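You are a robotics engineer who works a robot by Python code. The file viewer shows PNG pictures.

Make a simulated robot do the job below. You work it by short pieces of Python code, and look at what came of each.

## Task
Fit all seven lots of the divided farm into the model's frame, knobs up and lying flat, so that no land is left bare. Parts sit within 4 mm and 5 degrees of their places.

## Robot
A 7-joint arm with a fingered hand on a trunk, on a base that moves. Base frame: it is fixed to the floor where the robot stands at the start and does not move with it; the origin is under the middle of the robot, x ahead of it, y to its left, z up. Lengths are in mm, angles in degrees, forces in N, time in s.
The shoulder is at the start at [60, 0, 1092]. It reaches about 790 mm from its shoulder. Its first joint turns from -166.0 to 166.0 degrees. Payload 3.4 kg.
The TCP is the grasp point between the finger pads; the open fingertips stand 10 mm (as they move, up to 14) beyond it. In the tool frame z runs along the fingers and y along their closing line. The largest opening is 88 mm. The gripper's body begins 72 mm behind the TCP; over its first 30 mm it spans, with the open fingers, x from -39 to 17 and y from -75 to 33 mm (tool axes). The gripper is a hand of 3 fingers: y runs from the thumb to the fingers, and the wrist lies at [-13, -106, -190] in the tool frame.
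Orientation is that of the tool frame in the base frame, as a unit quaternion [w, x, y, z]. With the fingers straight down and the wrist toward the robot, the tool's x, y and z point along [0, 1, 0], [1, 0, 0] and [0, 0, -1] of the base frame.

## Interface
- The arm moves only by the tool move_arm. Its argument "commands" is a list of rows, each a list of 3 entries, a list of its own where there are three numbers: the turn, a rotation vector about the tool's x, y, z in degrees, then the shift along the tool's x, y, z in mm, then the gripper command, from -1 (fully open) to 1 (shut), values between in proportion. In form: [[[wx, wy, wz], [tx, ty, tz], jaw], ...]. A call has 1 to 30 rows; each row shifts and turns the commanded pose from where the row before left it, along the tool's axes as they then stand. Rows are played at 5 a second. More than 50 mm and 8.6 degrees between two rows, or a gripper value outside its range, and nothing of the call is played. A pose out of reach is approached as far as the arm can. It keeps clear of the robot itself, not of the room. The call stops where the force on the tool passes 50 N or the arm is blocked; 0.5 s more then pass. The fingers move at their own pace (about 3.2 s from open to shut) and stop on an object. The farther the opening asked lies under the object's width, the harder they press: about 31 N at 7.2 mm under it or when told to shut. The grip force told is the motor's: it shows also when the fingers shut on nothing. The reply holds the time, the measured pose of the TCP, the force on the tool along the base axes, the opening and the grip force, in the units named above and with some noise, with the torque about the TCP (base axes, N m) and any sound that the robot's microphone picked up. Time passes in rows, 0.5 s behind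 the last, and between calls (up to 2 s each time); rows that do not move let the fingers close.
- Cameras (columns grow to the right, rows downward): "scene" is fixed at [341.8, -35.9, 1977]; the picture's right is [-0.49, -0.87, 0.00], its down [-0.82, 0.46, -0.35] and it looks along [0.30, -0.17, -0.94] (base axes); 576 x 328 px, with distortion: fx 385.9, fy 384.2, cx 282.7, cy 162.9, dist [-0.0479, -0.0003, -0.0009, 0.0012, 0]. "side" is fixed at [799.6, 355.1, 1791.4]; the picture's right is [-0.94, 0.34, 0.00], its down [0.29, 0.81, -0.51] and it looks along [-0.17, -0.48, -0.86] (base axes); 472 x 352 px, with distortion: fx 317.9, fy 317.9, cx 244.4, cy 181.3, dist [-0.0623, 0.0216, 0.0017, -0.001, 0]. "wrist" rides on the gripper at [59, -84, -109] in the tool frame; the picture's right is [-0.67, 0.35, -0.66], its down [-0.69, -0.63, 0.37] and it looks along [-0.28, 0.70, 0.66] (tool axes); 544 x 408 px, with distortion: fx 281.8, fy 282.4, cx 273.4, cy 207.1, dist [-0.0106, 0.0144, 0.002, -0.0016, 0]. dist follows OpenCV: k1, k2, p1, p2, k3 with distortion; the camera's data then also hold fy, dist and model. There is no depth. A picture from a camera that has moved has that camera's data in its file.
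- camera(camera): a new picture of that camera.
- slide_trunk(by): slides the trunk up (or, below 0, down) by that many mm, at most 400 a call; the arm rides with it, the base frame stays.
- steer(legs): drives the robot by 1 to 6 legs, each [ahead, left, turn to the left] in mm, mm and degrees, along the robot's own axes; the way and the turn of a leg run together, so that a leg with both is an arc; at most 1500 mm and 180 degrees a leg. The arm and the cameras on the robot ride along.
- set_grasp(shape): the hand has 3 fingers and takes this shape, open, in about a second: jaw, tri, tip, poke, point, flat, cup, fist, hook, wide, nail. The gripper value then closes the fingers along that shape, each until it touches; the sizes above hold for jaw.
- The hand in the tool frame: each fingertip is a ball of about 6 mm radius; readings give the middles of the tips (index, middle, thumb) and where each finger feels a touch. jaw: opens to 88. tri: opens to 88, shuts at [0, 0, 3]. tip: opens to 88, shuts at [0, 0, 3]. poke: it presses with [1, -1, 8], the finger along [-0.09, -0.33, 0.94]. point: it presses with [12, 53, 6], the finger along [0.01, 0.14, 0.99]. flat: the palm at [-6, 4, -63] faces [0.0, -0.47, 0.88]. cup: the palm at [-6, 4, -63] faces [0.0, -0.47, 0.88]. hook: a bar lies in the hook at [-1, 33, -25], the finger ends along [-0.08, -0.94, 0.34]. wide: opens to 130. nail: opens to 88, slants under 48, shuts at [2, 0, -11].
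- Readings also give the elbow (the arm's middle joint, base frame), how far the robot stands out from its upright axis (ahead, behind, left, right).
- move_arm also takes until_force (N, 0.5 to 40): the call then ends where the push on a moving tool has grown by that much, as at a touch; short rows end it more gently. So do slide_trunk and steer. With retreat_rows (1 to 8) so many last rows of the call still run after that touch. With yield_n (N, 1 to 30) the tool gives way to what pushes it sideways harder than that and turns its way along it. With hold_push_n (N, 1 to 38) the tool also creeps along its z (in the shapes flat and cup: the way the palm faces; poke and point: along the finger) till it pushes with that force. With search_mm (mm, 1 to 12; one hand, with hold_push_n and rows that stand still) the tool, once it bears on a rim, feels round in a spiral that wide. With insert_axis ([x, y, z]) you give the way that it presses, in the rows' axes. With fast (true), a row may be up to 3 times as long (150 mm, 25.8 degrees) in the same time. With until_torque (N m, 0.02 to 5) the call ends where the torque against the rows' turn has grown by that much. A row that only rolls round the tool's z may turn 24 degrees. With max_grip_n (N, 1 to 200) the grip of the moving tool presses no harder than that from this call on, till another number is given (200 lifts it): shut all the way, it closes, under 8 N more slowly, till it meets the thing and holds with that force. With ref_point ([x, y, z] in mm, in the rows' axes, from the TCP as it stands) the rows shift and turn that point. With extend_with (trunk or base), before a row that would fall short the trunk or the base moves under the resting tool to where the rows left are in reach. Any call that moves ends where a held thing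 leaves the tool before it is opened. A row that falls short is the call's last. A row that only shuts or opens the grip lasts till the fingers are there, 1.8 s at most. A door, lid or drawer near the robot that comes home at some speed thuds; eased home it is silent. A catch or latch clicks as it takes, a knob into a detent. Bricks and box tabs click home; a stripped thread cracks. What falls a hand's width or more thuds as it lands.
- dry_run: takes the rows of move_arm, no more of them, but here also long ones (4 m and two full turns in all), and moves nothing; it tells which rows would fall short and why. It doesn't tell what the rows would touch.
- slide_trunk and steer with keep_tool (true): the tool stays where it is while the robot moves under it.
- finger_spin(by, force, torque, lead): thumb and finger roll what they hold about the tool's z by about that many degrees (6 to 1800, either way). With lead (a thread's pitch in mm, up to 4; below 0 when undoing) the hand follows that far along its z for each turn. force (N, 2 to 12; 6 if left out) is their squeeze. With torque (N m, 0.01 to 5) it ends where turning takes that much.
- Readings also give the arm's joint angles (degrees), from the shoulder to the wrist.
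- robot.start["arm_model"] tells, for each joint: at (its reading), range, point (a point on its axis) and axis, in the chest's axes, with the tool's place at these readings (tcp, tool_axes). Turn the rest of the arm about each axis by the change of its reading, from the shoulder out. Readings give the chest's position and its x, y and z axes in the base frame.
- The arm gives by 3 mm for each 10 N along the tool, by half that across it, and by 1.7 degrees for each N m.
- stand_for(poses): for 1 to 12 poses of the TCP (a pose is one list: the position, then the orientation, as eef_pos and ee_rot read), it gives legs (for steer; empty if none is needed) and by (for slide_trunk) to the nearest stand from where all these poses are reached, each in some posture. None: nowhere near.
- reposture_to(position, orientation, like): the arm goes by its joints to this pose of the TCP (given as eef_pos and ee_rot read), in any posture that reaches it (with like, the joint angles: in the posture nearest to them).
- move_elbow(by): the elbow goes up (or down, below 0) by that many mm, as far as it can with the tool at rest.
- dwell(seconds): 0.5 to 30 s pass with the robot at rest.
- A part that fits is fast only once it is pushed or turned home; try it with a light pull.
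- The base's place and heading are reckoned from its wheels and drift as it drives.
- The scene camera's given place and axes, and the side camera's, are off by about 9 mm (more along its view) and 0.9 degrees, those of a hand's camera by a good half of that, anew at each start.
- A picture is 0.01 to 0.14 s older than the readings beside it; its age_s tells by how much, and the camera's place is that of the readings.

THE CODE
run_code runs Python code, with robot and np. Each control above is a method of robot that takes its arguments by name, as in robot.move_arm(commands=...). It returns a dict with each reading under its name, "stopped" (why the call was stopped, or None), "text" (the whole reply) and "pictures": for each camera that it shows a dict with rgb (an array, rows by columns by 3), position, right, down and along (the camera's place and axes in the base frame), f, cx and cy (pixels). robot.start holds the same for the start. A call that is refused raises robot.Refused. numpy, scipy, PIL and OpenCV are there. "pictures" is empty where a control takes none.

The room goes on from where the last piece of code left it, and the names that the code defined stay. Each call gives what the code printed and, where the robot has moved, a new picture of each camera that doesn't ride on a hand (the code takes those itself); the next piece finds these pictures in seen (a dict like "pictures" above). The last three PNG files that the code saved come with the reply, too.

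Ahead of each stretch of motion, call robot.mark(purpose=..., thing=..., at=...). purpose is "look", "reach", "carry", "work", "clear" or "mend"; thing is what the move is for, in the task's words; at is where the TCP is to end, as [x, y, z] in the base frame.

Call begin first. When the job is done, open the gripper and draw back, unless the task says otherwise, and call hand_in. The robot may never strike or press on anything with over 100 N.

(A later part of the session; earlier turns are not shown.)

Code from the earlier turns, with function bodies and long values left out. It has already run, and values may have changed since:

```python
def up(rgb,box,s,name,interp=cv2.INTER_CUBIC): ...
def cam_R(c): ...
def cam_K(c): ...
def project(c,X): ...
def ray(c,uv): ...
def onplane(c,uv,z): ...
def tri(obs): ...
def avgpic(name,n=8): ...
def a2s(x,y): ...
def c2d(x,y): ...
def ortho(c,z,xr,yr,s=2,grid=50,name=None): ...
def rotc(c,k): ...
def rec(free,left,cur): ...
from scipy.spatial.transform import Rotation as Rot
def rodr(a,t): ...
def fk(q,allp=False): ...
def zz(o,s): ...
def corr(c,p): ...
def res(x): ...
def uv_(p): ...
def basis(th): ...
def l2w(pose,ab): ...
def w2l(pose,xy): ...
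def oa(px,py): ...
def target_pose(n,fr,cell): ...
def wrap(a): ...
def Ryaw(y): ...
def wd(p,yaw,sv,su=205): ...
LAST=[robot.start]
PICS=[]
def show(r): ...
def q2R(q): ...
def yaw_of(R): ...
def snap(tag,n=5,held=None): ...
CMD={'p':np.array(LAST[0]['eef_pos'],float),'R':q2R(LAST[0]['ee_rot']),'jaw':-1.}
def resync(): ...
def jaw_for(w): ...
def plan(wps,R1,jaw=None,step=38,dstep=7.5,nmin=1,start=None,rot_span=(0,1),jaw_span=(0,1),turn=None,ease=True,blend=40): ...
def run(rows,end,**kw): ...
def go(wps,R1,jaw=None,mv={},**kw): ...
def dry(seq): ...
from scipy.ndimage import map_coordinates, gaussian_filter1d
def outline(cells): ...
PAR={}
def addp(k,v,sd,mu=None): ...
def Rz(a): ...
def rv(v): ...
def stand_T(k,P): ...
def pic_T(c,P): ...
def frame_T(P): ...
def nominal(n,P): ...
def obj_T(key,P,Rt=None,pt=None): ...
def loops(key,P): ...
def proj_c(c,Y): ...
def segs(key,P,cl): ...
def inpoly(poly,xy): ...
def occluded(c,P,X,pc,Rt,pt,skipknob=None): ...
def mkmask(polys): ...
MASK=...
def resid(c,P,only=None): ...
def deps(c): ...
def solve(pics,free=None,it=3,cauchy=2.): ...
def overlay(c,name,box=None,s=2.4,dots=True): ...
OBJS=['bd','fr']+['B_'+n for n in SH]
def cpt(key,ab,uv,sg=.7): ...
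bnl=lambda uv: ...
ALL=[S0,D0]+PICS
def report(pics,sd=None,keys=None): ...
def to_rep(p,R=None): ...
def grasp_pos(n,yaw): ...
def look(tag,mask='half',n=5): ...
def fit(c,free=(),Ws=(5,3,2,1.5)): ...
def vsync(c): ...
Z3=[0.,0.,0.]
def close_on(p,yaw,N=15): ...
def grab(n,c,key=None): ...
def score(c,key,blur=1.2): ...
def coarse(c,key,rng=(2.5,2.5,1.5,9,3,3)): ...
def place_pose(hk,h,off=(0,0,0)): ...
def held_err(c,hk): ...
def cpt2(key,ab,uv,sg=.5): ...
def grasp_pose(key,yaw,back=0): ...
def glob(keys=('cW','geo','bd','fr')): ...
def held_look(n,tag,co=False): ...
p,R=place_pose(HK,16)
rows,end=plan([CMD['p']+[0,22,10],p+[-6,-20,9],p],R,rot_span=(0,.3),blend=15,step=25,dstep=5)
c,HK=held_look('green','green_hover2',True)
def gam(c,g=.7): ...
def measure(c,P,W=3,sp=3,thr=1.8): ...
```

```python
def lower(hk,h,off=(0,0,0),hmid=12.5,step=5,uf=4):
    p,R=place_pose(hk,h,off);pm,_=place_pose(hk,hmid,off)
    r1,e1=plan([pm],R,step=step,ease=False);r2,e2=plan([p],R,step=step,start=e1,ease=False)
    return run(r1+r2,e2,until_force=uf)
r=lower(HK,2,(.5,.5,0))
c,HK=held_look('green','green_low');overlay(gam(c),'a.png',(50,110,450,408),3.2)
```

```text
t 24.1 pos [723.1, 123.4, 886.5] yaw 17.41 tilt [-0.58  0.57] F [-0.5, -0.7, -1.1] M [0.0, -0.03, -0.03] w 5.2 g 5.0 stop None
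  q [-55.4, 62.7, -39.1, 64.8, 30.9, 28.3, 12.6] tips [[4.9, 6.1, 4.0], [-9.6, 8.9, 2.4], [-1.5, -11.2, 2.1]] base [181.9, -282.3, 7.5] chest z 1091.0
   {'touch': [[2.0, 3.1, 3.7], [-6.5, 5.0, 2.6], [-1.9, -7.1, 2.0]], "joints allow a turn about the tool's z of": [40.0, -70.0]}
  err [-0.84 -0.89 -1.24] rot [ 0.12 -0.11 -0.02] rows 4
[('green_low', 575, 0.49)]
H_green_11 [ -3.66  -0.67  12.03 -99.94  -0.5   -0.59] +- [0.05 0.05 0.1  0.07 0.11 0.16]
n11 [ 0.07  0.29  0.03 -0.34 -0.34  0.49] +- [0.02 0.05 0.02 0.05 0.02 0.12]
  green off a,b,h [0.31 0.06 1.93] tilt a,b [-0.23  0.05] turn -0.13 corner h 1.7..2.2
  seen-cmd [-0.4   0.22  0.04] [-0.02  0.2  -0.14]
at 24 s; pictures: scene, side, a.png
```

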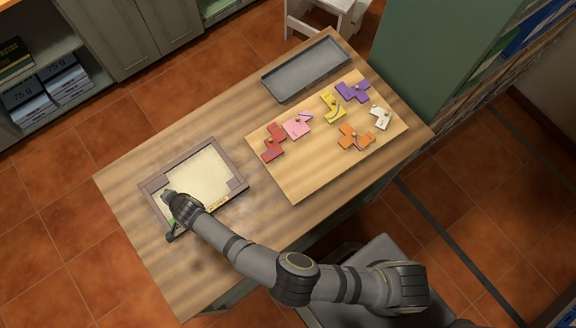

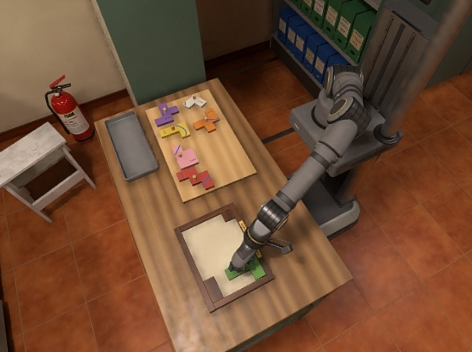

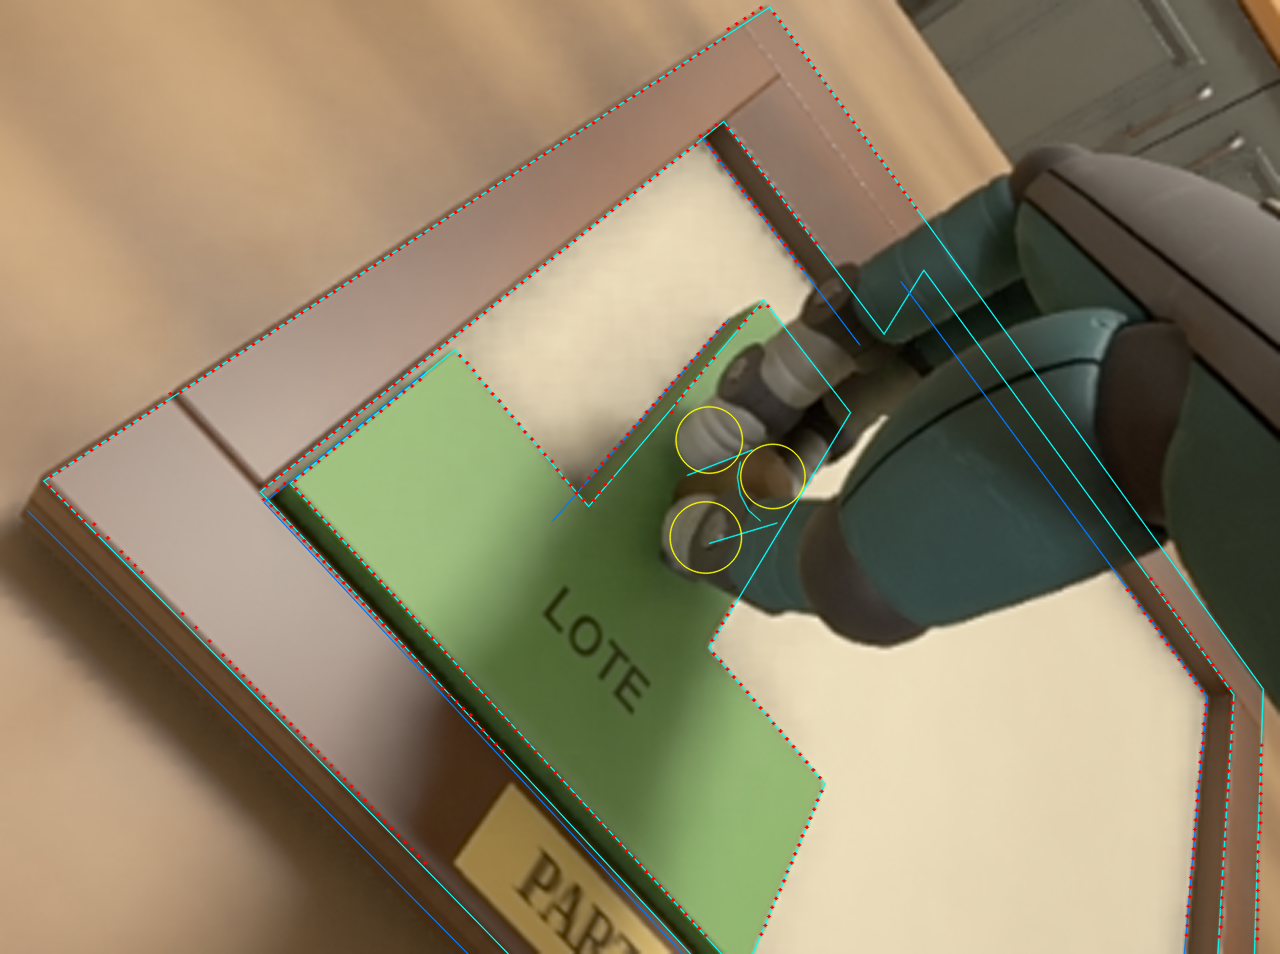

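```python
ALL.append(c)
def seat(hk,off,h=-.4,w=42):
    p,R=place_pose(hk,h,off);rows,e=plan([p],R,step=3,ease=False)
    r=run(rows,e)
    robot.mark(purpose='clear',thing=hk.split('_')[1]+' lot',at=(p+[0,0,45]).tolist())
    return run([[Z3,Z3,jaw_for(w)]],dict(CMD,jaw=jaw_for(w)))
def placed_look(n,off,tag=None):
    old=[k for k in OBJS if k[1]=='_' and k.split('_')[1]==n][0];key='P_%s_%d'%(n,len(PICS));addp(key,off,[3,3,5]);OBJS[OBJS.index(old)]=key
    c=look(tag or n+'_set');fit(c,[key],Ws=(5,4,3,2,1.5));vsync(c);return c,key
seat(HK,(-1.,-1.,0))
c,PK=placed_look('green',(-1,-1,0));overlay(gam(c),'a.png',(50,110,450,408),3.2)
```

```text
t 24.6 pos [721.4, 125.5, 885.3] yaw 17.41 tilt [-0.58  0.57] F [0.5, 0.3, 0.5] M [-0.02, -0.01, -0.03] w 5.7 g 5.1 stop None
  q [-55.6, 62.9, -39.1, 64.7, 30.8, 28.2, 12.8] tips [[5.2, 5.5, 2.9], [-9.6, 8.9, 2.4], [-1.5, -11.2, 2.1]] base [181.9, -282.3, 7.5] chest z 1091.0
   {'touch': [[1.5, 2.8, 3.4], [-7.1, 5.7, 2.4], [-2.3, -6.7, 2.0]], "joints allow a turn about the tool's z of": [40.0, -70.0]}
  err [-0.81 -0.18 -0.15] rot [ 0.16 -0.08 -0.  ] rows 1
t 26.1 pos [720.4, 124.9, 884.3] yaw 17.41 tilt [-0.58  0.57] F [-0.2, 0.2, -0.6] M [0.0, -0.03, 0.0] w 40.8 g 0.1 stop None
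  q [-55.5, 63.0, -39.0, 64.8, 30.8, 28.1, 12.8] tips [[5.3, 27.1, 4.0], [-9.5, 26.2, 3.2], [0.6, -27.9, 1.3]] base [181.9, -282.3, 7.5] chest z 1091.0
   {'mean force': [0.27, 0.04, 0.32], "joints allow a turn about the tool's z of": [40.0, -70.0]}
  err [-1.81 -0.78 -1.15] rot [ 0.16 -0.08 -0.  ] rows 1
[('green_set', 489, 0.47)]
P_green_12 [-0.88 -0.98 -0.29] +- [0.06 0.05 0.04]
n12 [-0.   -0.32 -0.02  0.64  0.5   0.13] +- [0.02 0.04 0.03 0.04 0.03 0.08]
  seen-cmd [ 0.05 -0.2  -0.99] [ 0.04 -0.26 -0.22]
at 26 s; pictures: scene, side, a.png
```

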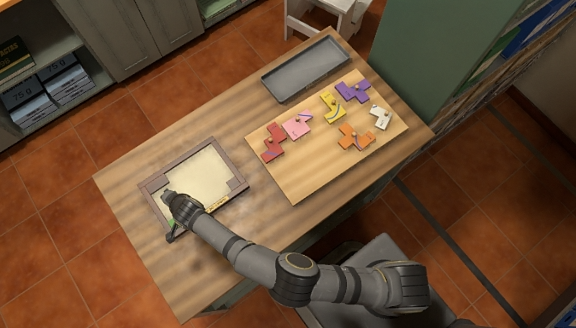

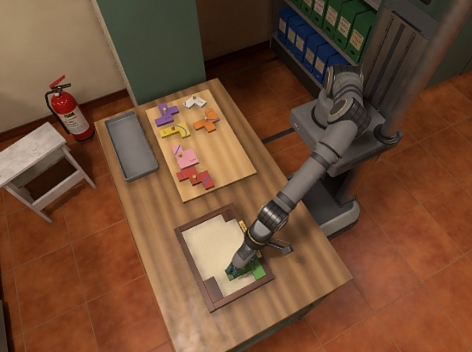

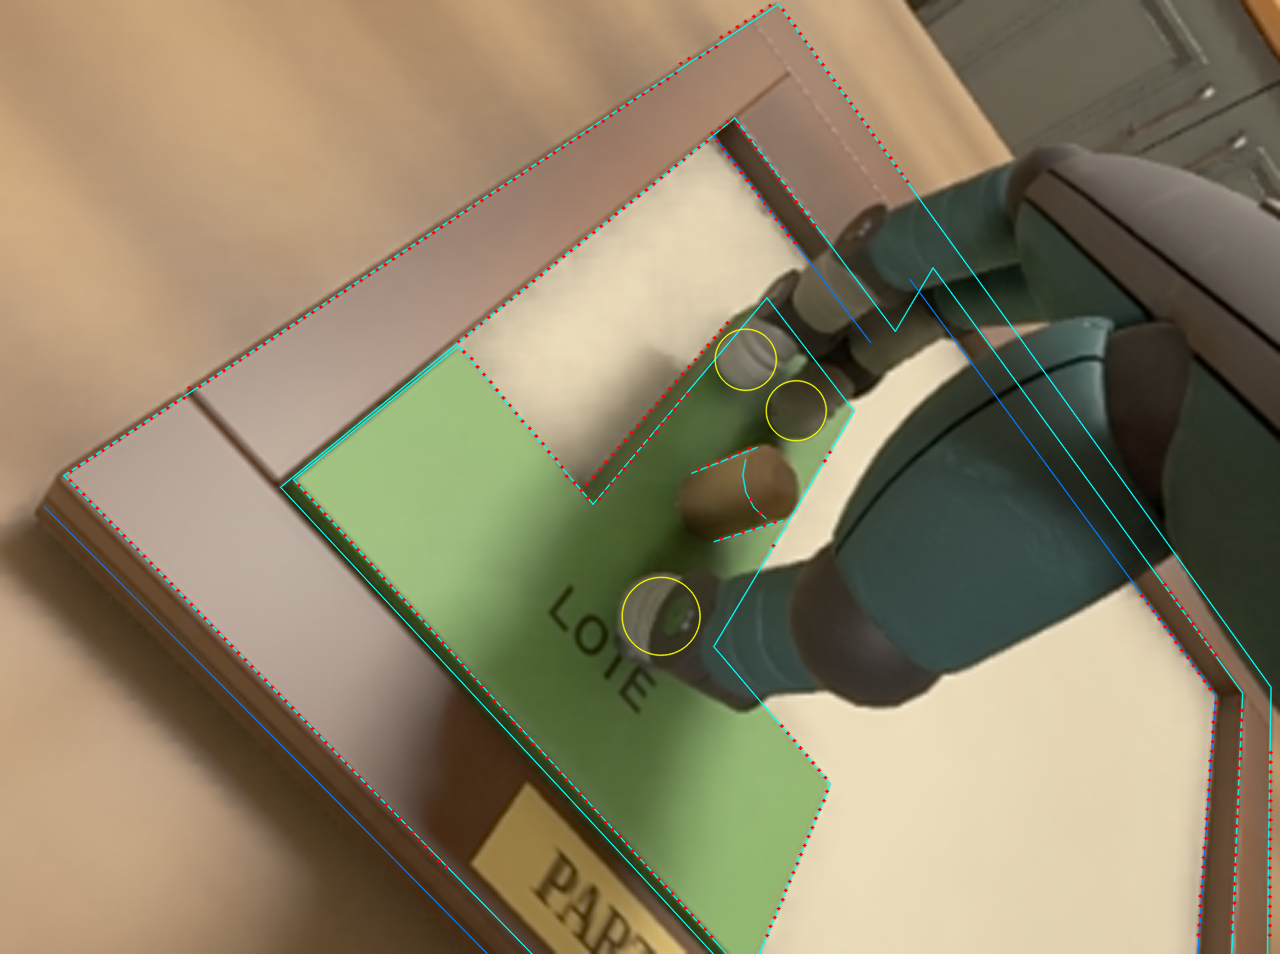

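```python
ALL.append(c)
KT=np.array([-2.7,-.3,12.5])
def approach(n,yaw,back=34,zc=935,via=None,rot_span=(.06,.97),test=False,turn=None):
    key='B_'+n;p,R=grasp_pose(key,yaw,back)
    wps=[np.r_[CMD['p'][:2],zc]]+(via or [])+[np.r_[p[:2],zc+2],p]
    rows,end=plan(wps,R,jaw=jaw_for(42),rot_span=rot_span,blend=20,step=40,turn=turn)
    tx=robot.dry_run(commands=rows[:30])['text'];print(len(rows),tx)
    if test or not tx.startswith('every row'):return None
    robot.mark(purpose='reach',thing=n+' lot',at=grasp_pose(key,yaw)[0].tolist())
    r=run(rows,end)
    c=look(n+'_pre');fit(c);ALL.append(c);glob(['cW','geo',key]);vsync(c);overlay(c,'a.png');return c
def tgt_xy(n):
    Rf,tf=frame_T(PAR);return to_rep(tf+Rf@np.r_[nominal(n,PAR)[0],0])[:2]
def turn_of(n): return wrap(PAR['fr'][2]+nominal(n,PAR)[1]-PAR['B_'+n][2])
def dry_piece(n,yaw):
    k=to_rep(np.r_[PAR['B_'+n][:2],0])[:2];d=turn_of(n);print(n,'turn',d,'wrist',wd(k,yaw,-300,202),wd(tgt_xy(n),yaw+d,-300,202))
    dry([(np.r_[k,930],yaw),(np.r_[k,888],yaw),(np.r_[k,940],yaw),(np.r_[tgt_xy(n),940],yaw+d),(np.r_[tgt_xy(n),885],yaw+d)])
dry_piece('pink',60)
c=approach('pink',60)
```

```text
pink turn -88.17752128402736 wrist 537.8233168660446 544.0500335467323
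11 every row is in reach
fingertips at the last pose, as now bent (base frame): [[840.0, -48.0, 881.0], [833.0, -61.0, 882.0], [789.0, -26.0, 883.0]]
14 every row is in reach
fingertips at the last pose, as now bent (base frame): [[807.0, -295.0, 917.0], [821.0, -303.0, 918.0], [785.0, -346.0, 919.0]]
t 29.5 pos [799.9, -320.1, 921.2] yaw 59.98 tilt [-0.08  0.14] F [0.2, 0.6, 0.6] M [-0.02, 0.02, -0.06] w 41.2 g 0.0 stop None
  q [23.7, 57.8, -0.8, 55.2, 41.7, 64.0, -94.1] tips [[5.3, 27.1, 4.0], [-9.5, 26.2, 3.2], [0.6, -27.9, 1.3]] base [181.9, -282.3, 7.5] chest z 1091.4
   {"joints allow a turn about the tool's z of": [160.0, -10.0]}
  err [ 3.01  0.38 -1.05] rot [ 0.14  0.08 -0.02] rows 14
[('pink_pre', 553, 0.52)]
n13 [ 0.09 -0.02  0.1  -0.11 -0.26  0.79] +- [0.02 0.03 0.02 0.04 0.03 0.06]
[('S0', 259, 0.28), ('D0', 253, 0.2), ('start', 258, 0.42), ('stand1', 510, 0.33), ('mid', 673, 0.28), ('green_pre', 535, 0.45), ('green_at', 551, 0.47), ('green_shut', 632, 0.49), ('green_hover', 516, 0.7), ('green_pre2', 762, 0.32), ('green_shut2', 671, 0.48), ('green_lift', 673, 0.36), ('green_hover2', 640, 0.41), ('green_low', 584, 0.51), ('green_set', 493, 0.33), ('pink_pre', 551, 0.43)]
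cW [-0.7  -0.3   0.25 -4.13 -2.68 -9.47] +- [0.04 0.03 0.04 0.29 0.3  0.47]
geo [33.99  0.55 11.66  6.42 18.1 ] +- [0.02 0.01 0.03 0.02 0.06]
B_pink [ 799.05 -322.04    5.57] +- [0.3  0.26 0.05]
  seen-cmd [ 3.33  0.16 -0.97] [ 0.17 -0.01 -0.05]
at 29 s; pictures: scene, side, a.png
```

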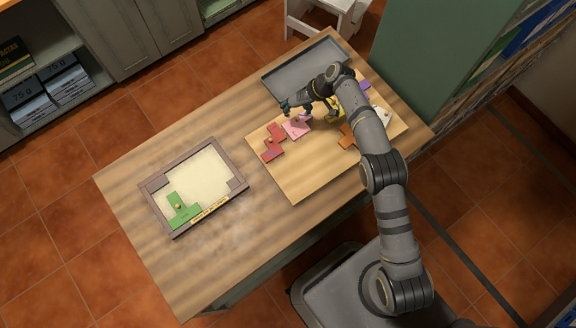

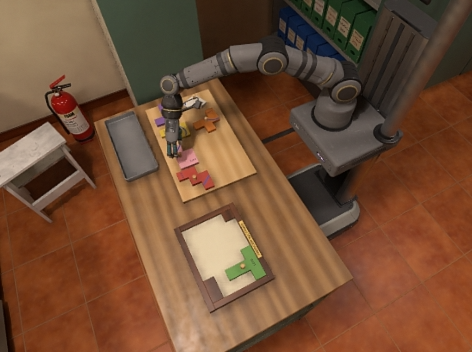

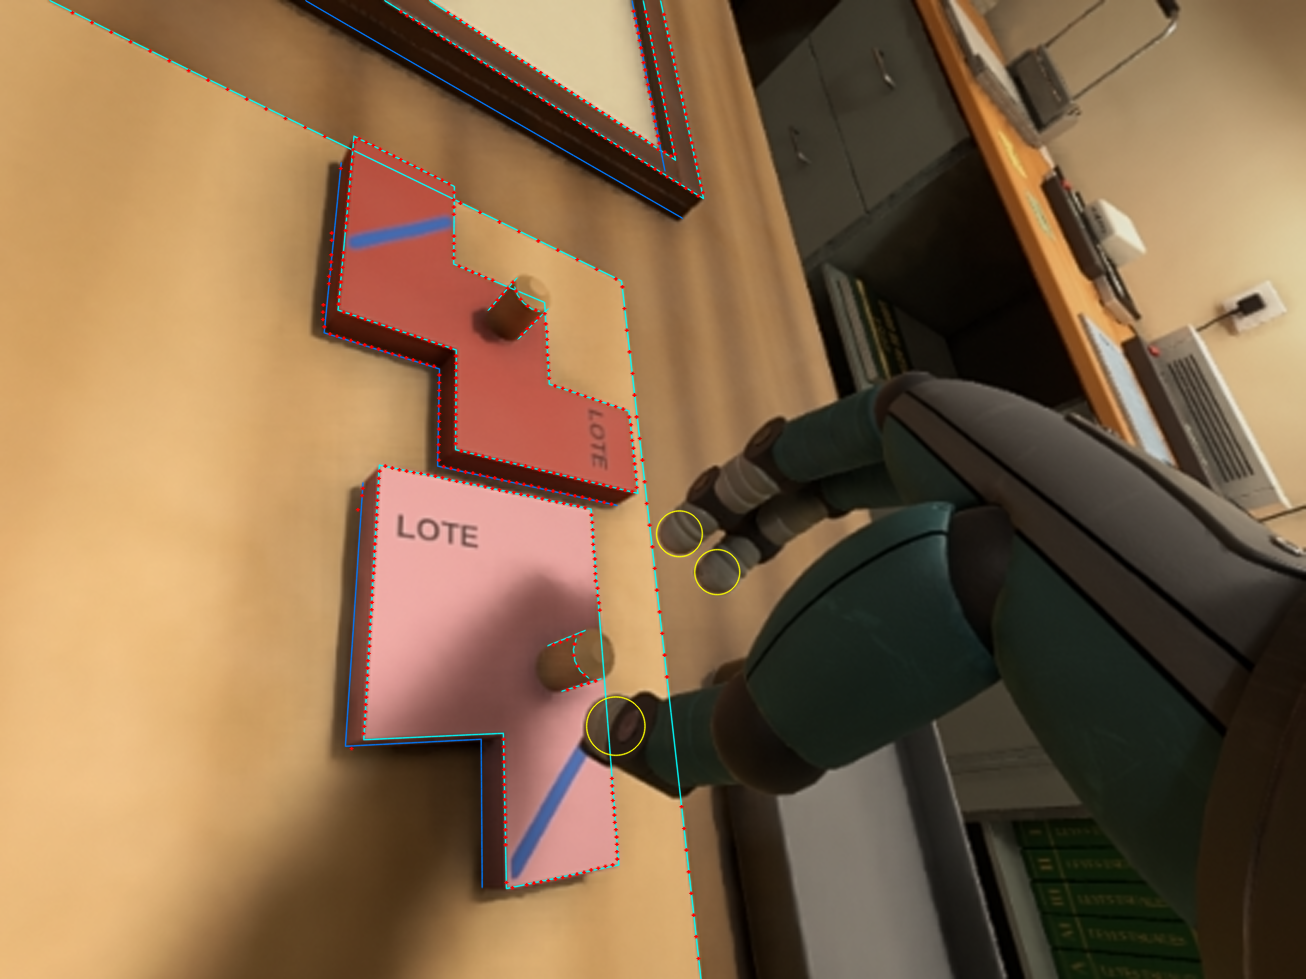

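```python
def pick(n,yaw,lift=14):
    key='B_'+n;p,R=grasp_pose(key,yaw)
    rows,end=plan([grasp_pose(key,yaw,21)[0],p],R,jaw=jaw_for(27),step=13,blend=8)
    end['jaw']=1.
    r=run(rows+[[Z3,Z3,jaw_for(27)]]+[[Z3,Z3,1.]]*3,end,max_grip_n=5)
    c=look(n+'_shut','shut');c['skip']=[key];fit(c);c['skip']=[]
    hk=grab(n,c);print('  expected',PAR[hk]);coarse(c,hk);fit(c,[hk],Ws=(3,2,1.5));vsync(c)
    if len(r.get('touch',[]))<3 or r['width']<3:
        overlay(gam(c),'a.png');print('CHECK GRIP');return c,hk
    robot.mark(purpose='carry',thing=n+' lot',at=place_pose(hk,0)[0].tolist())
    r=go([CMD['p']+[0,0,lift]],CMD['R'],step=8)
    c,hk=held_look(n,n+'_lift',True);overlay(gam(c),'a.png',(50,110,450,408),3.2);return c,hk
c,HK=pick('pink',60)
```

```text
t 32.3 pos [795.4, -322.1, 887.8] yaw 60.57 tilt [-0.08  0.14] F [0.8, -0.4, -0.1] M [0.01, 0.02, 0.05] w 6.6 g 3.3 stop None
  q [24.3, 60.5, 0.2, 56.7, 42.1, 60.9, -97.3] tips [[4.6, 7.1, 2.7], [-9.7, 7.7, 3.0], [-0.8, -10.6, 1.6]] base [181.9, -282.3, 7.5] chest z 1091.4
   {'mean force': [-0.07, -0.03, 0.13], 'touch': [[2.3, 4.4, 2.6], [-7.2, 4.7, 3.0], [-1.4, -5.5, 1.9]], "joints allow a turn about the tool's z of": [160.0, -20.0]}
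  err [-1.46 -1.67 -0.4 ] rot [0.14 0.08 0.57] rows 8
[('pink_shut', 362, 0.47)]
n14 [-0.02 -0.01 -0.06 -0.35 -2.21  0.13] +- [0.02 0.03 0.03 0.08 0.09 0.11]
  expected [ -2.81  -0.11  12.83 -54.83   0.     0.  ]
coarse [-0.4  -0.16 -0.14 -1.95 -0.22  0.19] -3.93
[('pink_shut', 586, 0.48)]
H_pink_14 [ -3.3   -0.31  12.64 -56.88  -0.2    0.09] +- [0.04 0.04 0.06 0.05 0.09 0.07]
n14 [-0.02 -0.01 -0.06 -0.35 -2.21  0.13] +- [0.02 0.03 0.03 0.08 0.09 0.11]
  seen-cmd [-0.2  -0.16  0.34] [ 0.1  -0.02  0.4 ]
t 33.3 pos [795.5, -322.0, 903.3] yaw 60.57 tilt [-0.08  0.14] F [1.3, 0.2, -0.9] M [0.0, -0.02, 0.02] w 5.8 g 3.2 stop None
  q [24.3, 58.9, 0.0, 57.0, 41.7, 62.0, -96.4] tips [[4.6, 7.1, 2.7], [-9.7, 7.7, 3.0], [-0.8, -10.6, 1.6]] base [181.9, -282.3, 7.5] chest z 1091.4
   {'touch': [[1.7, 3.5, 2.5], [-7.8, 4.7, 3.3], [-0.4, -6.1, 2.0]], "joints allow a turn about the tool's z of": [160.0, -20.0]}
  err [-1.16 -1.42  0.76] rot [0.04 0.1  0.17] rows 3
coarse [-0.74 -0.02  0.74 -2.23  1.06 -3.04] -3.71
[('pink_lift', 580, 0.41)]
H_pink_15 [ -4.07  -0.48  12.96 -59.33   1.2   -3.5 ] +- [0.04 0.04 0.06 0.05 0.09 0.08]
n15 [-0.02  0.03 -0.06 -0.43 -1.56 -0.11] +- [0.02 0.03 0.03 0.08 0.09 0.12]
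  pink off a,b,h [281.6  -50.25  15.29] tilt a,b [-0.49 -3.95] turn 83.53 corner h 10.8..18.4
  seen-cmd [-0.55 -0.6  -0.54] [-0.03  0.03  0.  ]
at 33 s; pictures: scene, side, a.png
```

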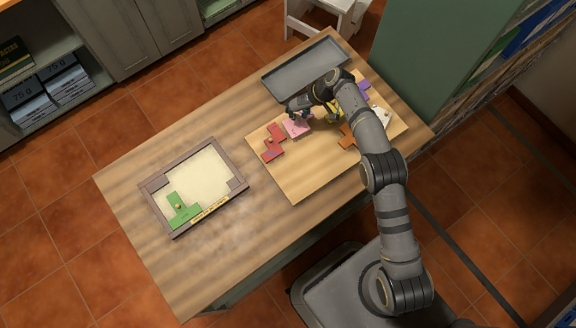

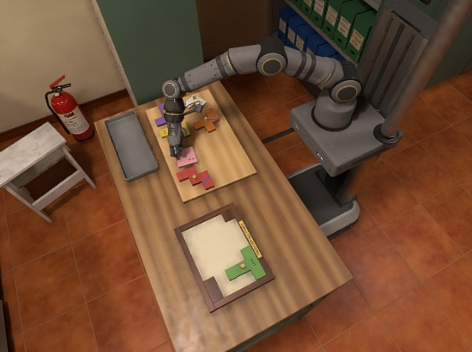

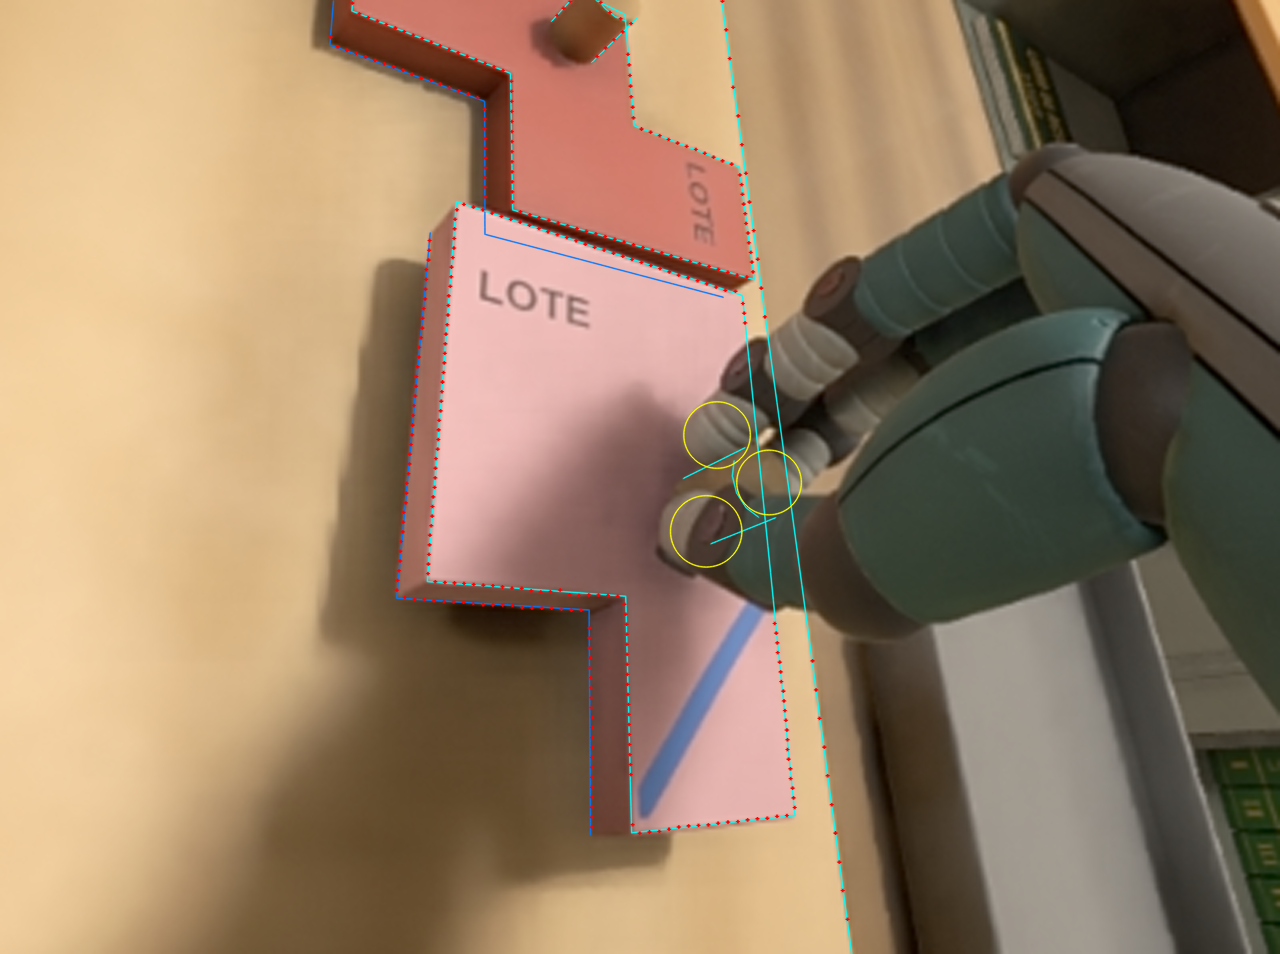

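```python
show(robot.dwell(seconds=.8))
c,HK=held_look('pink','pink_lift2')
```

```text
t 34.1 pos [794.2, -321.5, 902.9] yaw 60.57 tilt [-0.08  0.14] F [-0.5, -0.4, -1.0] M [-0.01, -0.01, 0.0] w 5.8 g 3.9 stop None
  q [24.2, 58.8, 0.0, 57.0, 41.7, 62.0, -96.3] tips [[4.6, 7.1, 2.7], [-9.7, 7.7, 3.0], [-0.8, -10.6, 1.6]] base [181.9, -282.3, 7.5] chest z 1091.4
   {'mean force': [0.1, 0.03, -0.51], 'touch': [[2.2, 4.8, 4.1], [-7.7, 5.3, 2.7], [-1.0, -5.9, 3.2]]}
[('pink_lift2', 581, 0.47)]
H_pink_16 [ -4.06  -0.47  12.93 -59.34   1.2   -3.54] +- [0.04 0.04 0.06 0.05 0.09 0.08]
n16 [-0.07  0.03 -0.11 -1.16  0.13 -0.  ] +- [0.02 0.03 0.03 0.08 0.09 0.12]
  pink off a,b,h [281.33 -49.97  16.08] tilt a,b [-0.46 -3.99] turn 83.52 corner h 11.5..19.2
  seen-cmd [0.24 0.29 0.76] [ 0.01 -0.01 -0.  ]
at 34 s; pictures: scene, side
```

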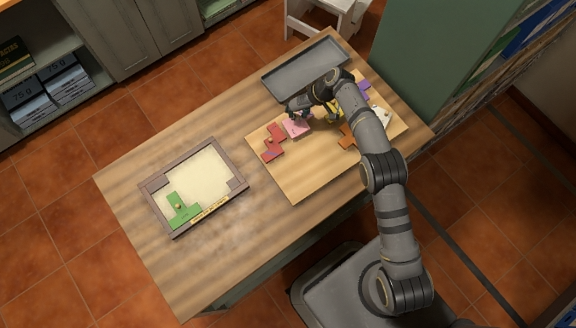

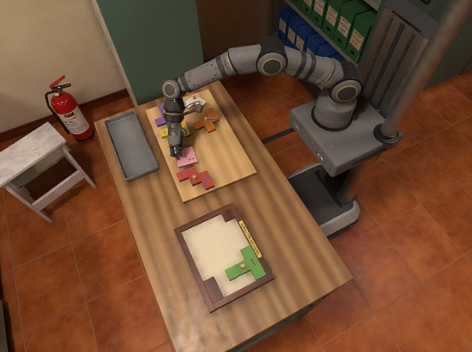

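```python
def use_read_R():
    R=q2R(LAST[0]['ee_rot']);CMD['R']=CMD['R']@Rot.from_rotvec(Rot.from_matrix(CMD['R'].T@R).as_rotvec()*.7).as_matrix()
def carry(hk,off,h=18,hc=50,step=28,via=None,turn=None,rot_span=(.1,.93),test=False):
    n=hk.split('_')[1];use_read_R();p,R=place_pose(hk,h,off);zc=p[2]+hc-h
    rows,end=plan([np.r_[CMD['p'][:2],zc]]+[np.r_[v,zc] for v in via or []]+[np.r_[p[:2],zc],p],R,rot_span=rot_span,blend=16,step=step,turn=turn)
    tx=robot.dry_run(commands=rows[:30])['text'];print(len(rows),tx)
    if test or not tx.startswith('every row'):return None,hk
    robot.mark(purpose='carry',thing=n+' lot',at=place_pose(hk,0,off)[0].tolist())
    r=run(rows,end)
    if r['stopped']:return None,hk
    c,hk=held_look(n,n+'_hover');overlay(gam(c),'a.png',(50,110,450,408),3.2);return c,hk
c,HK=carry(HK,(-.7,-.7,0),h=16)
```

```text
15 every row is in reach
fingertips at the last pose, as now bent (base frame): [[822.0, -34.0, 899.0], [817.0, -48.0, 898.0], [803.0, -31.0, 899.0]]
t 37.6 pos [812.6, -35.3, 899.7] yaw -23.10 tilt [2.52 2.63] F [-1.1, -0.1, -0.3] M [0.0, 0.01, -0.02] w 4.4 g 5.1 stop None
  q [-48.5, 71.1, -57.4, 60.9, 32.3, 40.1, 44.3] tips [[5.1, 5.9, 3.1], [-9.1, 7.6, 4.7], [-1.9, -10.3, 2.6]] base [181.9, -282.3, 7.5] chest z 1090.2
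   {'touch': [[2.2, 3.8, 3.1], [-6.7, 6.3, 3.9], [-2.4, -5.5, 3.0]], "joints allow a turn about the tool's z of": [20.0, -100.0]}
  err [-1.01 -0.43 -3.23] rot [-0.16 -0.03  0.05] rows 15
[('pink_hover', 537, 1.14)]
H_pink_17 [ -4.33  -0.5   13.48 -56.29   1.76  -2.27] +- [0.09 0.06 0.12 0.08 0.19 0.19]
n17 [ 0.    0.06 -0.31  1.1  -1.42 -0.84] +- [0.03 0.06 0.03 0.11 0.16 0.15]
  pink off a,b,h [ 0.24  0.59 11.85] tilt a,b [0.07 0.89] turn 2.95 corner h 11.5..12.7
  seen-cmd [ 1.54 -0.62 -3.62] [-0.5   0.06 -0.13]
at 38 s; pictures: scene, side, a.png
```

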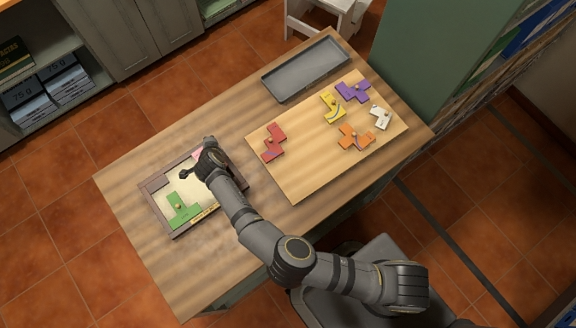

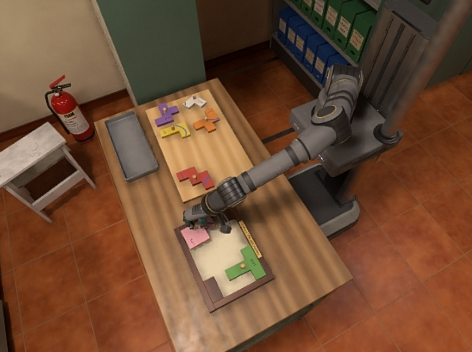

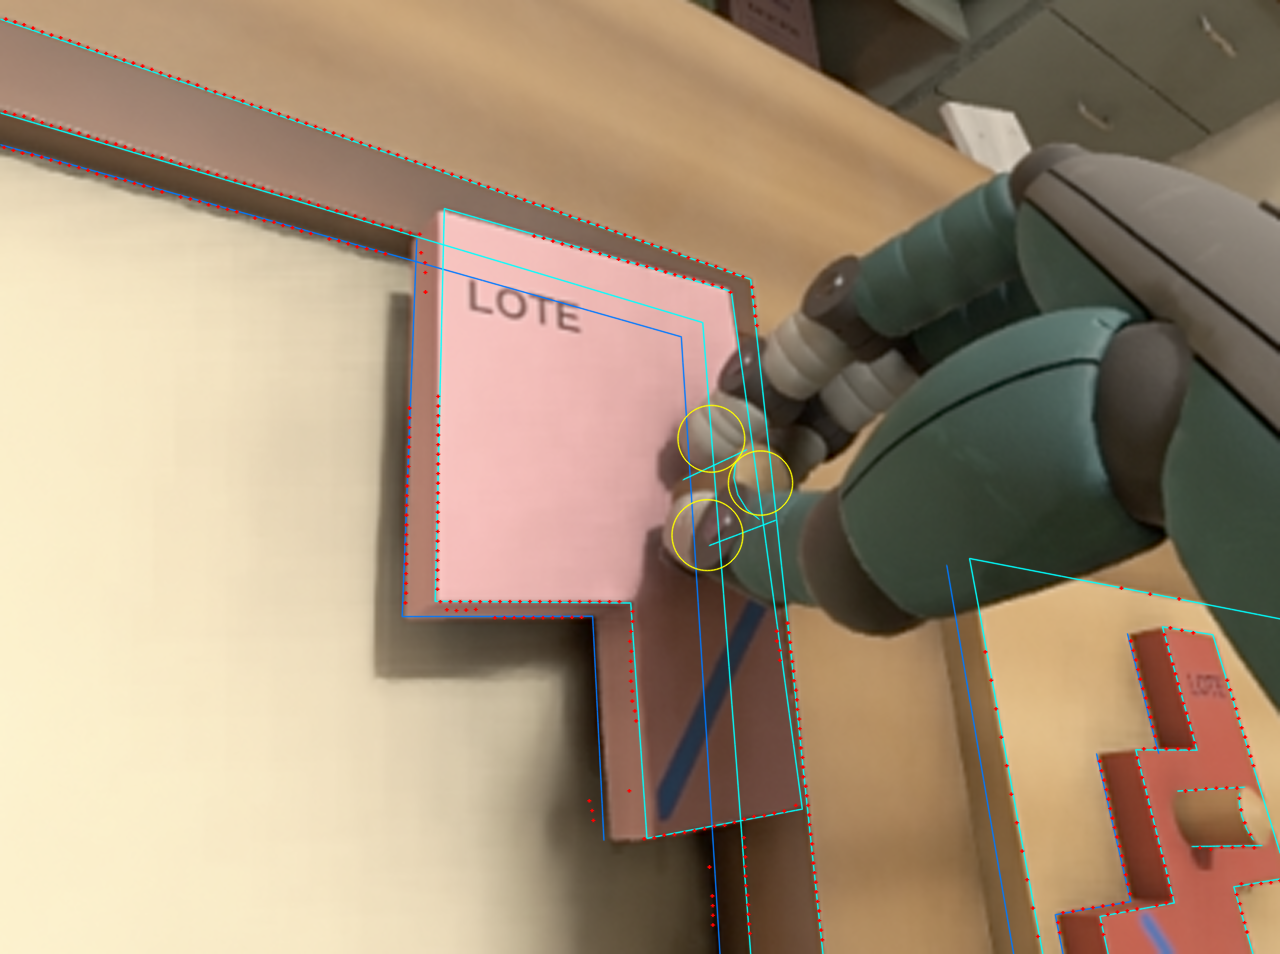

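```python
fit(c,[HK],Ws=(4,3,3,2,2,1.5));held_err(c,HK)
ALL.append(c);glob(['cW','geo','fr',HK,'n%d'%c['id']]);held_err(c,HK);vsync(c);overlay(gam(c),'a.png',(0,60,460,408),2.9)
```

```text
[('pink_hover', 595, 0.89)]
H_pink_17 [ -3.98  -0.46  12.73 -55.76   2.49  -3.07] +- [0.04 0.05 0.07 0.05 0.1  0.08]
n17 [ 0.01  0.06 -0.31  1.1  -1.45 -0.84] +- [0.03 0.06 0.03 0.11 0.16 0.15]
  pink off a,b,h [ 0.08  0.56 12.61] tilt a,b [-0.97  0.61] turn 3.50 corner h 11.6..13.6
[('S0', 260, 0.28), ('D0', 254, 0.19), ('start', 258, 0.39), ('stand1', 509, 0.33), ('mid', 672, 0.28), ('green_pre', 534, 0.44), ('green_at', 551, 0.49), ('green_shut', 631, 0.51), ('green_hover', 518, 0.73), ('green_pre2', 761, 0.35), ('green_shut2', 671, 0.49), ('green_lift', 673, 0.37), ('green_hover2', 641, 0.4), ('green_low', 583, 0.5), ('green_set', 492, 0.35), ('pink_pre', 552, 0.42), ('pink_hover', 599, 0.78)]
cW [-0.71 -0.3   0.27 -4.1  -2.89 -9.03] +- [0.04 0.03 0.04 0.28 0.29 0.45]
geo [33.97  0.55 11.62  6.44 18.12] +- [0.02 0.01 0.03 0.02 0.05]
fr [766.07  58.48   7.5  862.01   8.56   0.81  17.73] +- [0.31 0.26 0.04 0.41 0.03 0.05 0.06]
H_pink_17 [ -3.98  -0.07  12.91 -55.78   2.51  -3.05] +- [0.24 0.27 0.41 0.07 0.1  0.08]
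n17 [ 0.02  0.03 -0.27  0.94 -1.27 -0.82] +- [0.05 0.06 0.04 0.25 0.28 0.21]
  pink off a,b,h [ 0.3   0.62 12.6 ] tilt a,b [-0.94  0.64] turn 3.51 corner h 11.6..13.6
  seen-cmd [-0.16  0.15  0.02] [ 0.02 -0.04  0.03]
at 38 s; pictures: a.png
```

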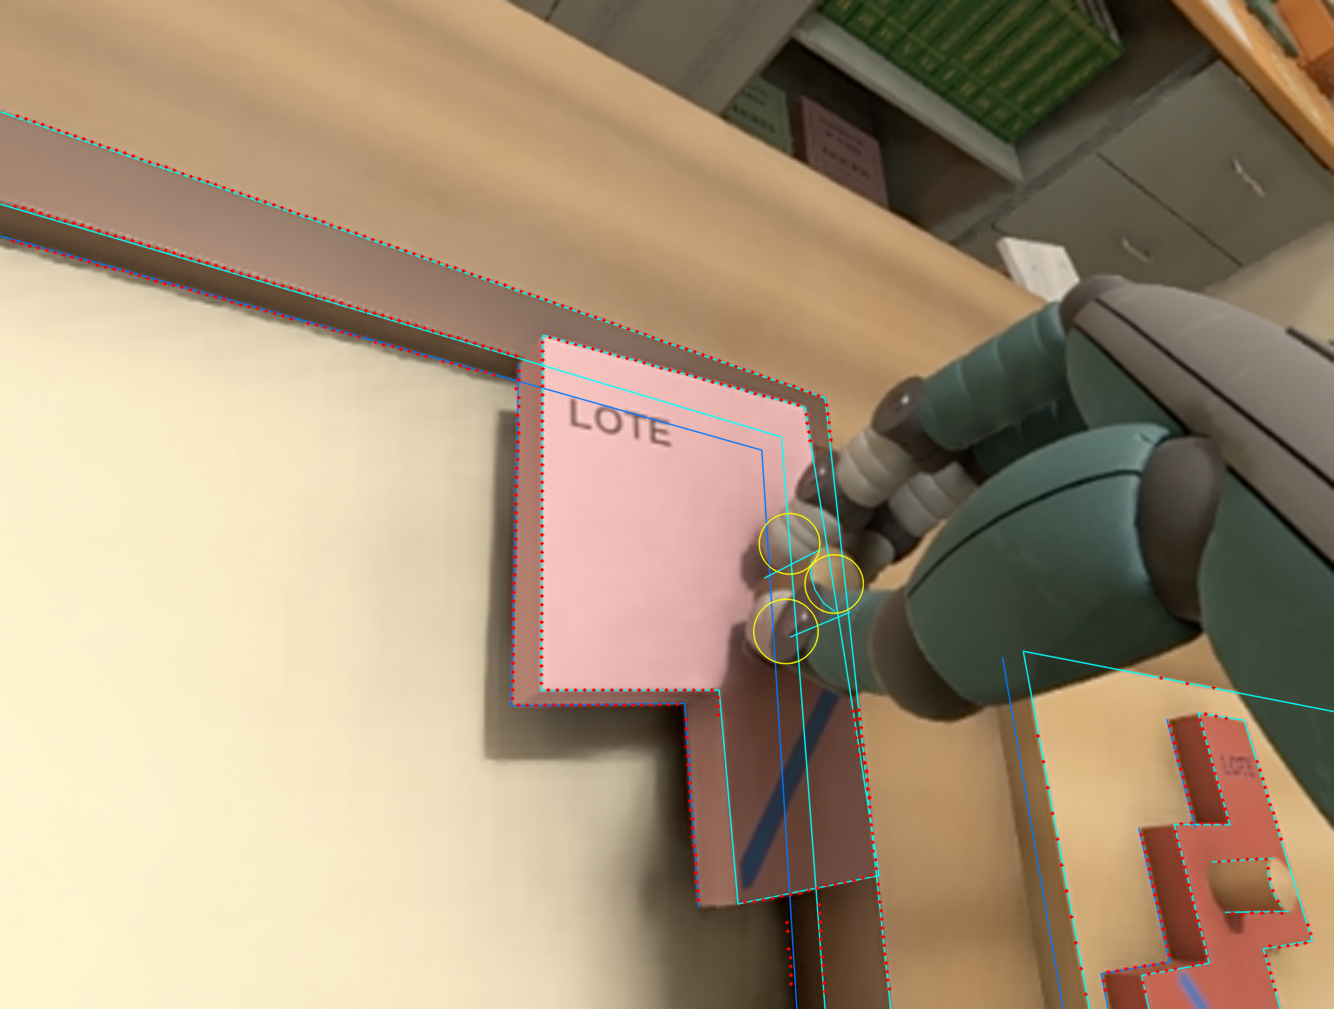

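```python
def held_look(n,tag,co=True):
    c=look(tag,'shut');hk=grab(n,c)
    if co:coarse(c,hk,(1.2,1.2,1.5,7,4,4))
    fit(c,[hk],Ws=(4,3,3,2,2,1.5));held_err(c,hk);vsync(c);return c,hk
r=lower(HK,2,(-1,-1,0),hmid=11.8)
c,HK=held_look('pink','pink_low',False);overlay(gam(c),'a.png',(0,60,460,408),2.9)
```

```text
t 38.9 pos [812.6, -34.6, 890.5] yaw -26.85 tilt [3.44 1.84] F [-1.1, 1.1, -0.1] M [0.03, 0.02, -0.02] w 5.1 g 3.4 stop None
  q [-49.6, 74.2, -59.6, 59.3, 31.5, 41.8, 50.7] tips [[4.8, 6.5, 4.2], [-10.2, 9.1, 4.4], [1.1, -10.6, 2.3]] base [181.9, -282.3, 7.5] chest z 1090.2
   {'touch': [[1.1, 4.1, 2.6], [-8.2, 4.9, 3.4], [-1.5, -5.9, 3.4]], "joints allow a turn about the tool's z of": [20.0, -110.0]}
  err [-0.36 -0.49  1.78] rot [ 0.25  0.17 -0.13] rows 3
[('pink_low', 608, 0.81)]
H_pink_18 [ -4.37  -0.64  12.85 -58.56   4.48  -5.23] +- [0.04 0.06 0.08 0.05 0.09 0.08]
n18 [-0.14 -0.05 -0.26  2.19 -1.45 -0.23] +- [0.03 0.06 0.03 0.11 0.15 0.14]
  pink off a,b,h [-0.45 -1.64  2.4 ] tilt a,b [-3.   -0.72] turn -3.07 corner h -0.9..5.2
  seen-cmd [ 0.77 -0.34  0.37] [ 0.02  0.16 -0.3 ]
at 39 s; pictures: scene, side, a.png
```

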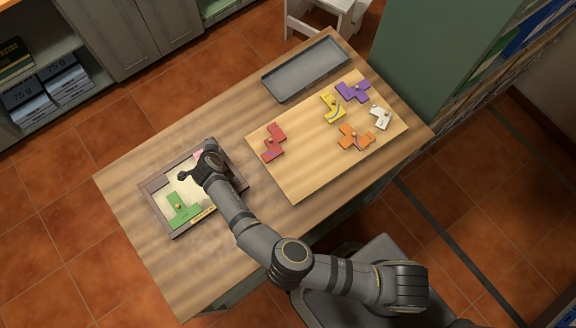

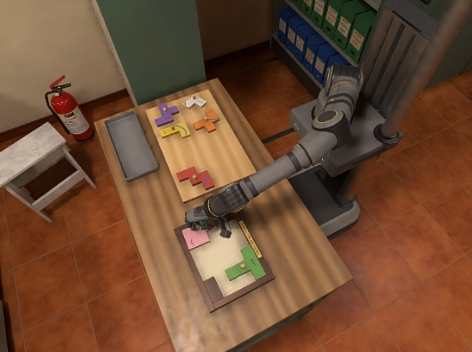

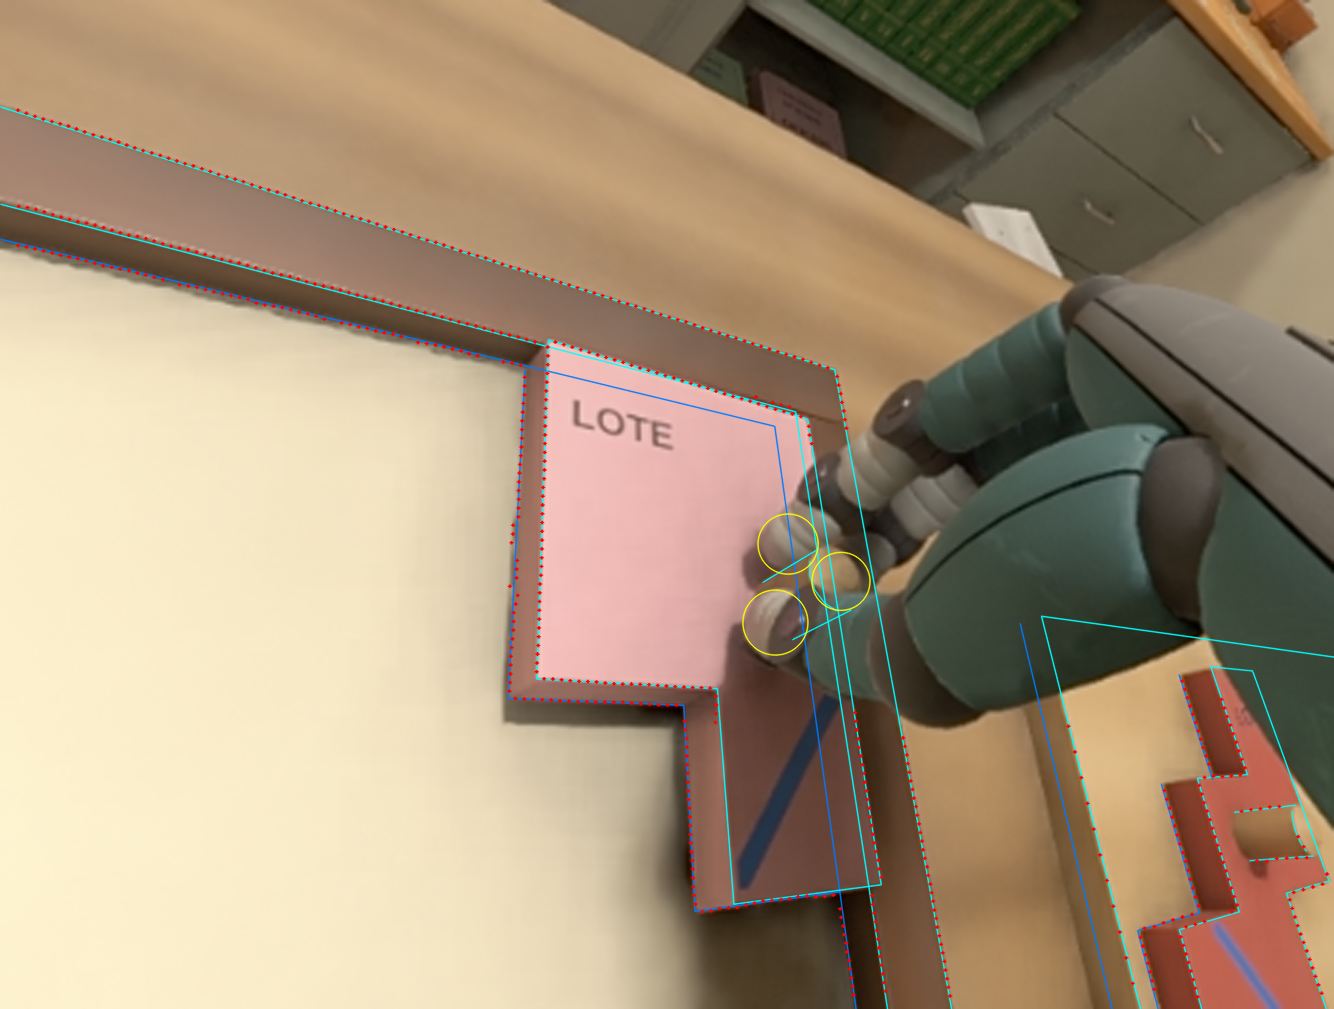

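```python
def seat_only(hk,off,h=-.3,tf=.6):
    v=PAR[hk].copy();PAR[hk][4:6]*=tf;p,R=place_pose(hk,h,off);PAR[hk][:]=v
    rows,e=plan([p],R,step=2.5,dstep=2.5,ease=False);return run(rows,e)
def let_go(n,w=32):
    robot.mark(purpose='clear',thing=n+' lot',at=(CMD['p']+[0,0,45]).tolist())
    return run([[Z3,Z3,jaw_for(w)]],dict(CMD,jaw=jaw_for(w)))
seat_only(HK,(1.2,1.2,0))
c,HK=held_look('pink','pink_seat',True);overlay(gam(c),'a.png',(0,60,460,408),2.9)
```

```text
t 39.6 pos [814.6, -35.7, 887.7] yaw -23.86 tilt [3.84 2.09] F [-0.2, 1.1, -0.4] M [0.04, -0.01, -0.02] w 5.0 g 3.8 stop None
  q [-49.9, 73.6, -59.3, 61.6, 33.8, 38.6, 46.0] tips [[4.8, 6.5, 4.2], [-10.2, 9.1, 4.4], [1.1, -10.6, 2.3]] base [181.9, -282.3, 7.5] chest z 1089.8
   {'touch': [[0.8, 4.1, 2.6], [-8.4, 5.4, 2.7], [-0.8, -6.4, 2.7]], "joints allow a turn about the tool's z of": [20.0, -100.0]}
  err [-1.32  0.13  1.28] rot [ 0.31 -0.11  0.08] rows 2
coarse [ 0.37 -0.18 -0.38 -0.35  3.57 -3.81] -3.73
[('pink_seat', 613, 0.82)]
H_pink_19 [ -4.13  -0.6   12.86 -59.2    3.68  -3.9 ] +- [0.04 0.06 0.08 0.05 0.09 0.08]
n19 [-0.12 -0.02 -0.23  2.06 -0.16 -1.82] +- [0.03 0.06 0.03 0.11 0.16 0.14]
  pink off a,b,h [1.3  0.89 0.18] tilt a,b [-1.09 -0.14] turn -0.79 corner h -0.9..1.2
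  seen-cmd [-0.24 -0.3   0.47] [ 0.02 -0.16 -0.16]
at 40 s; pictures: scene, side, a.png
```

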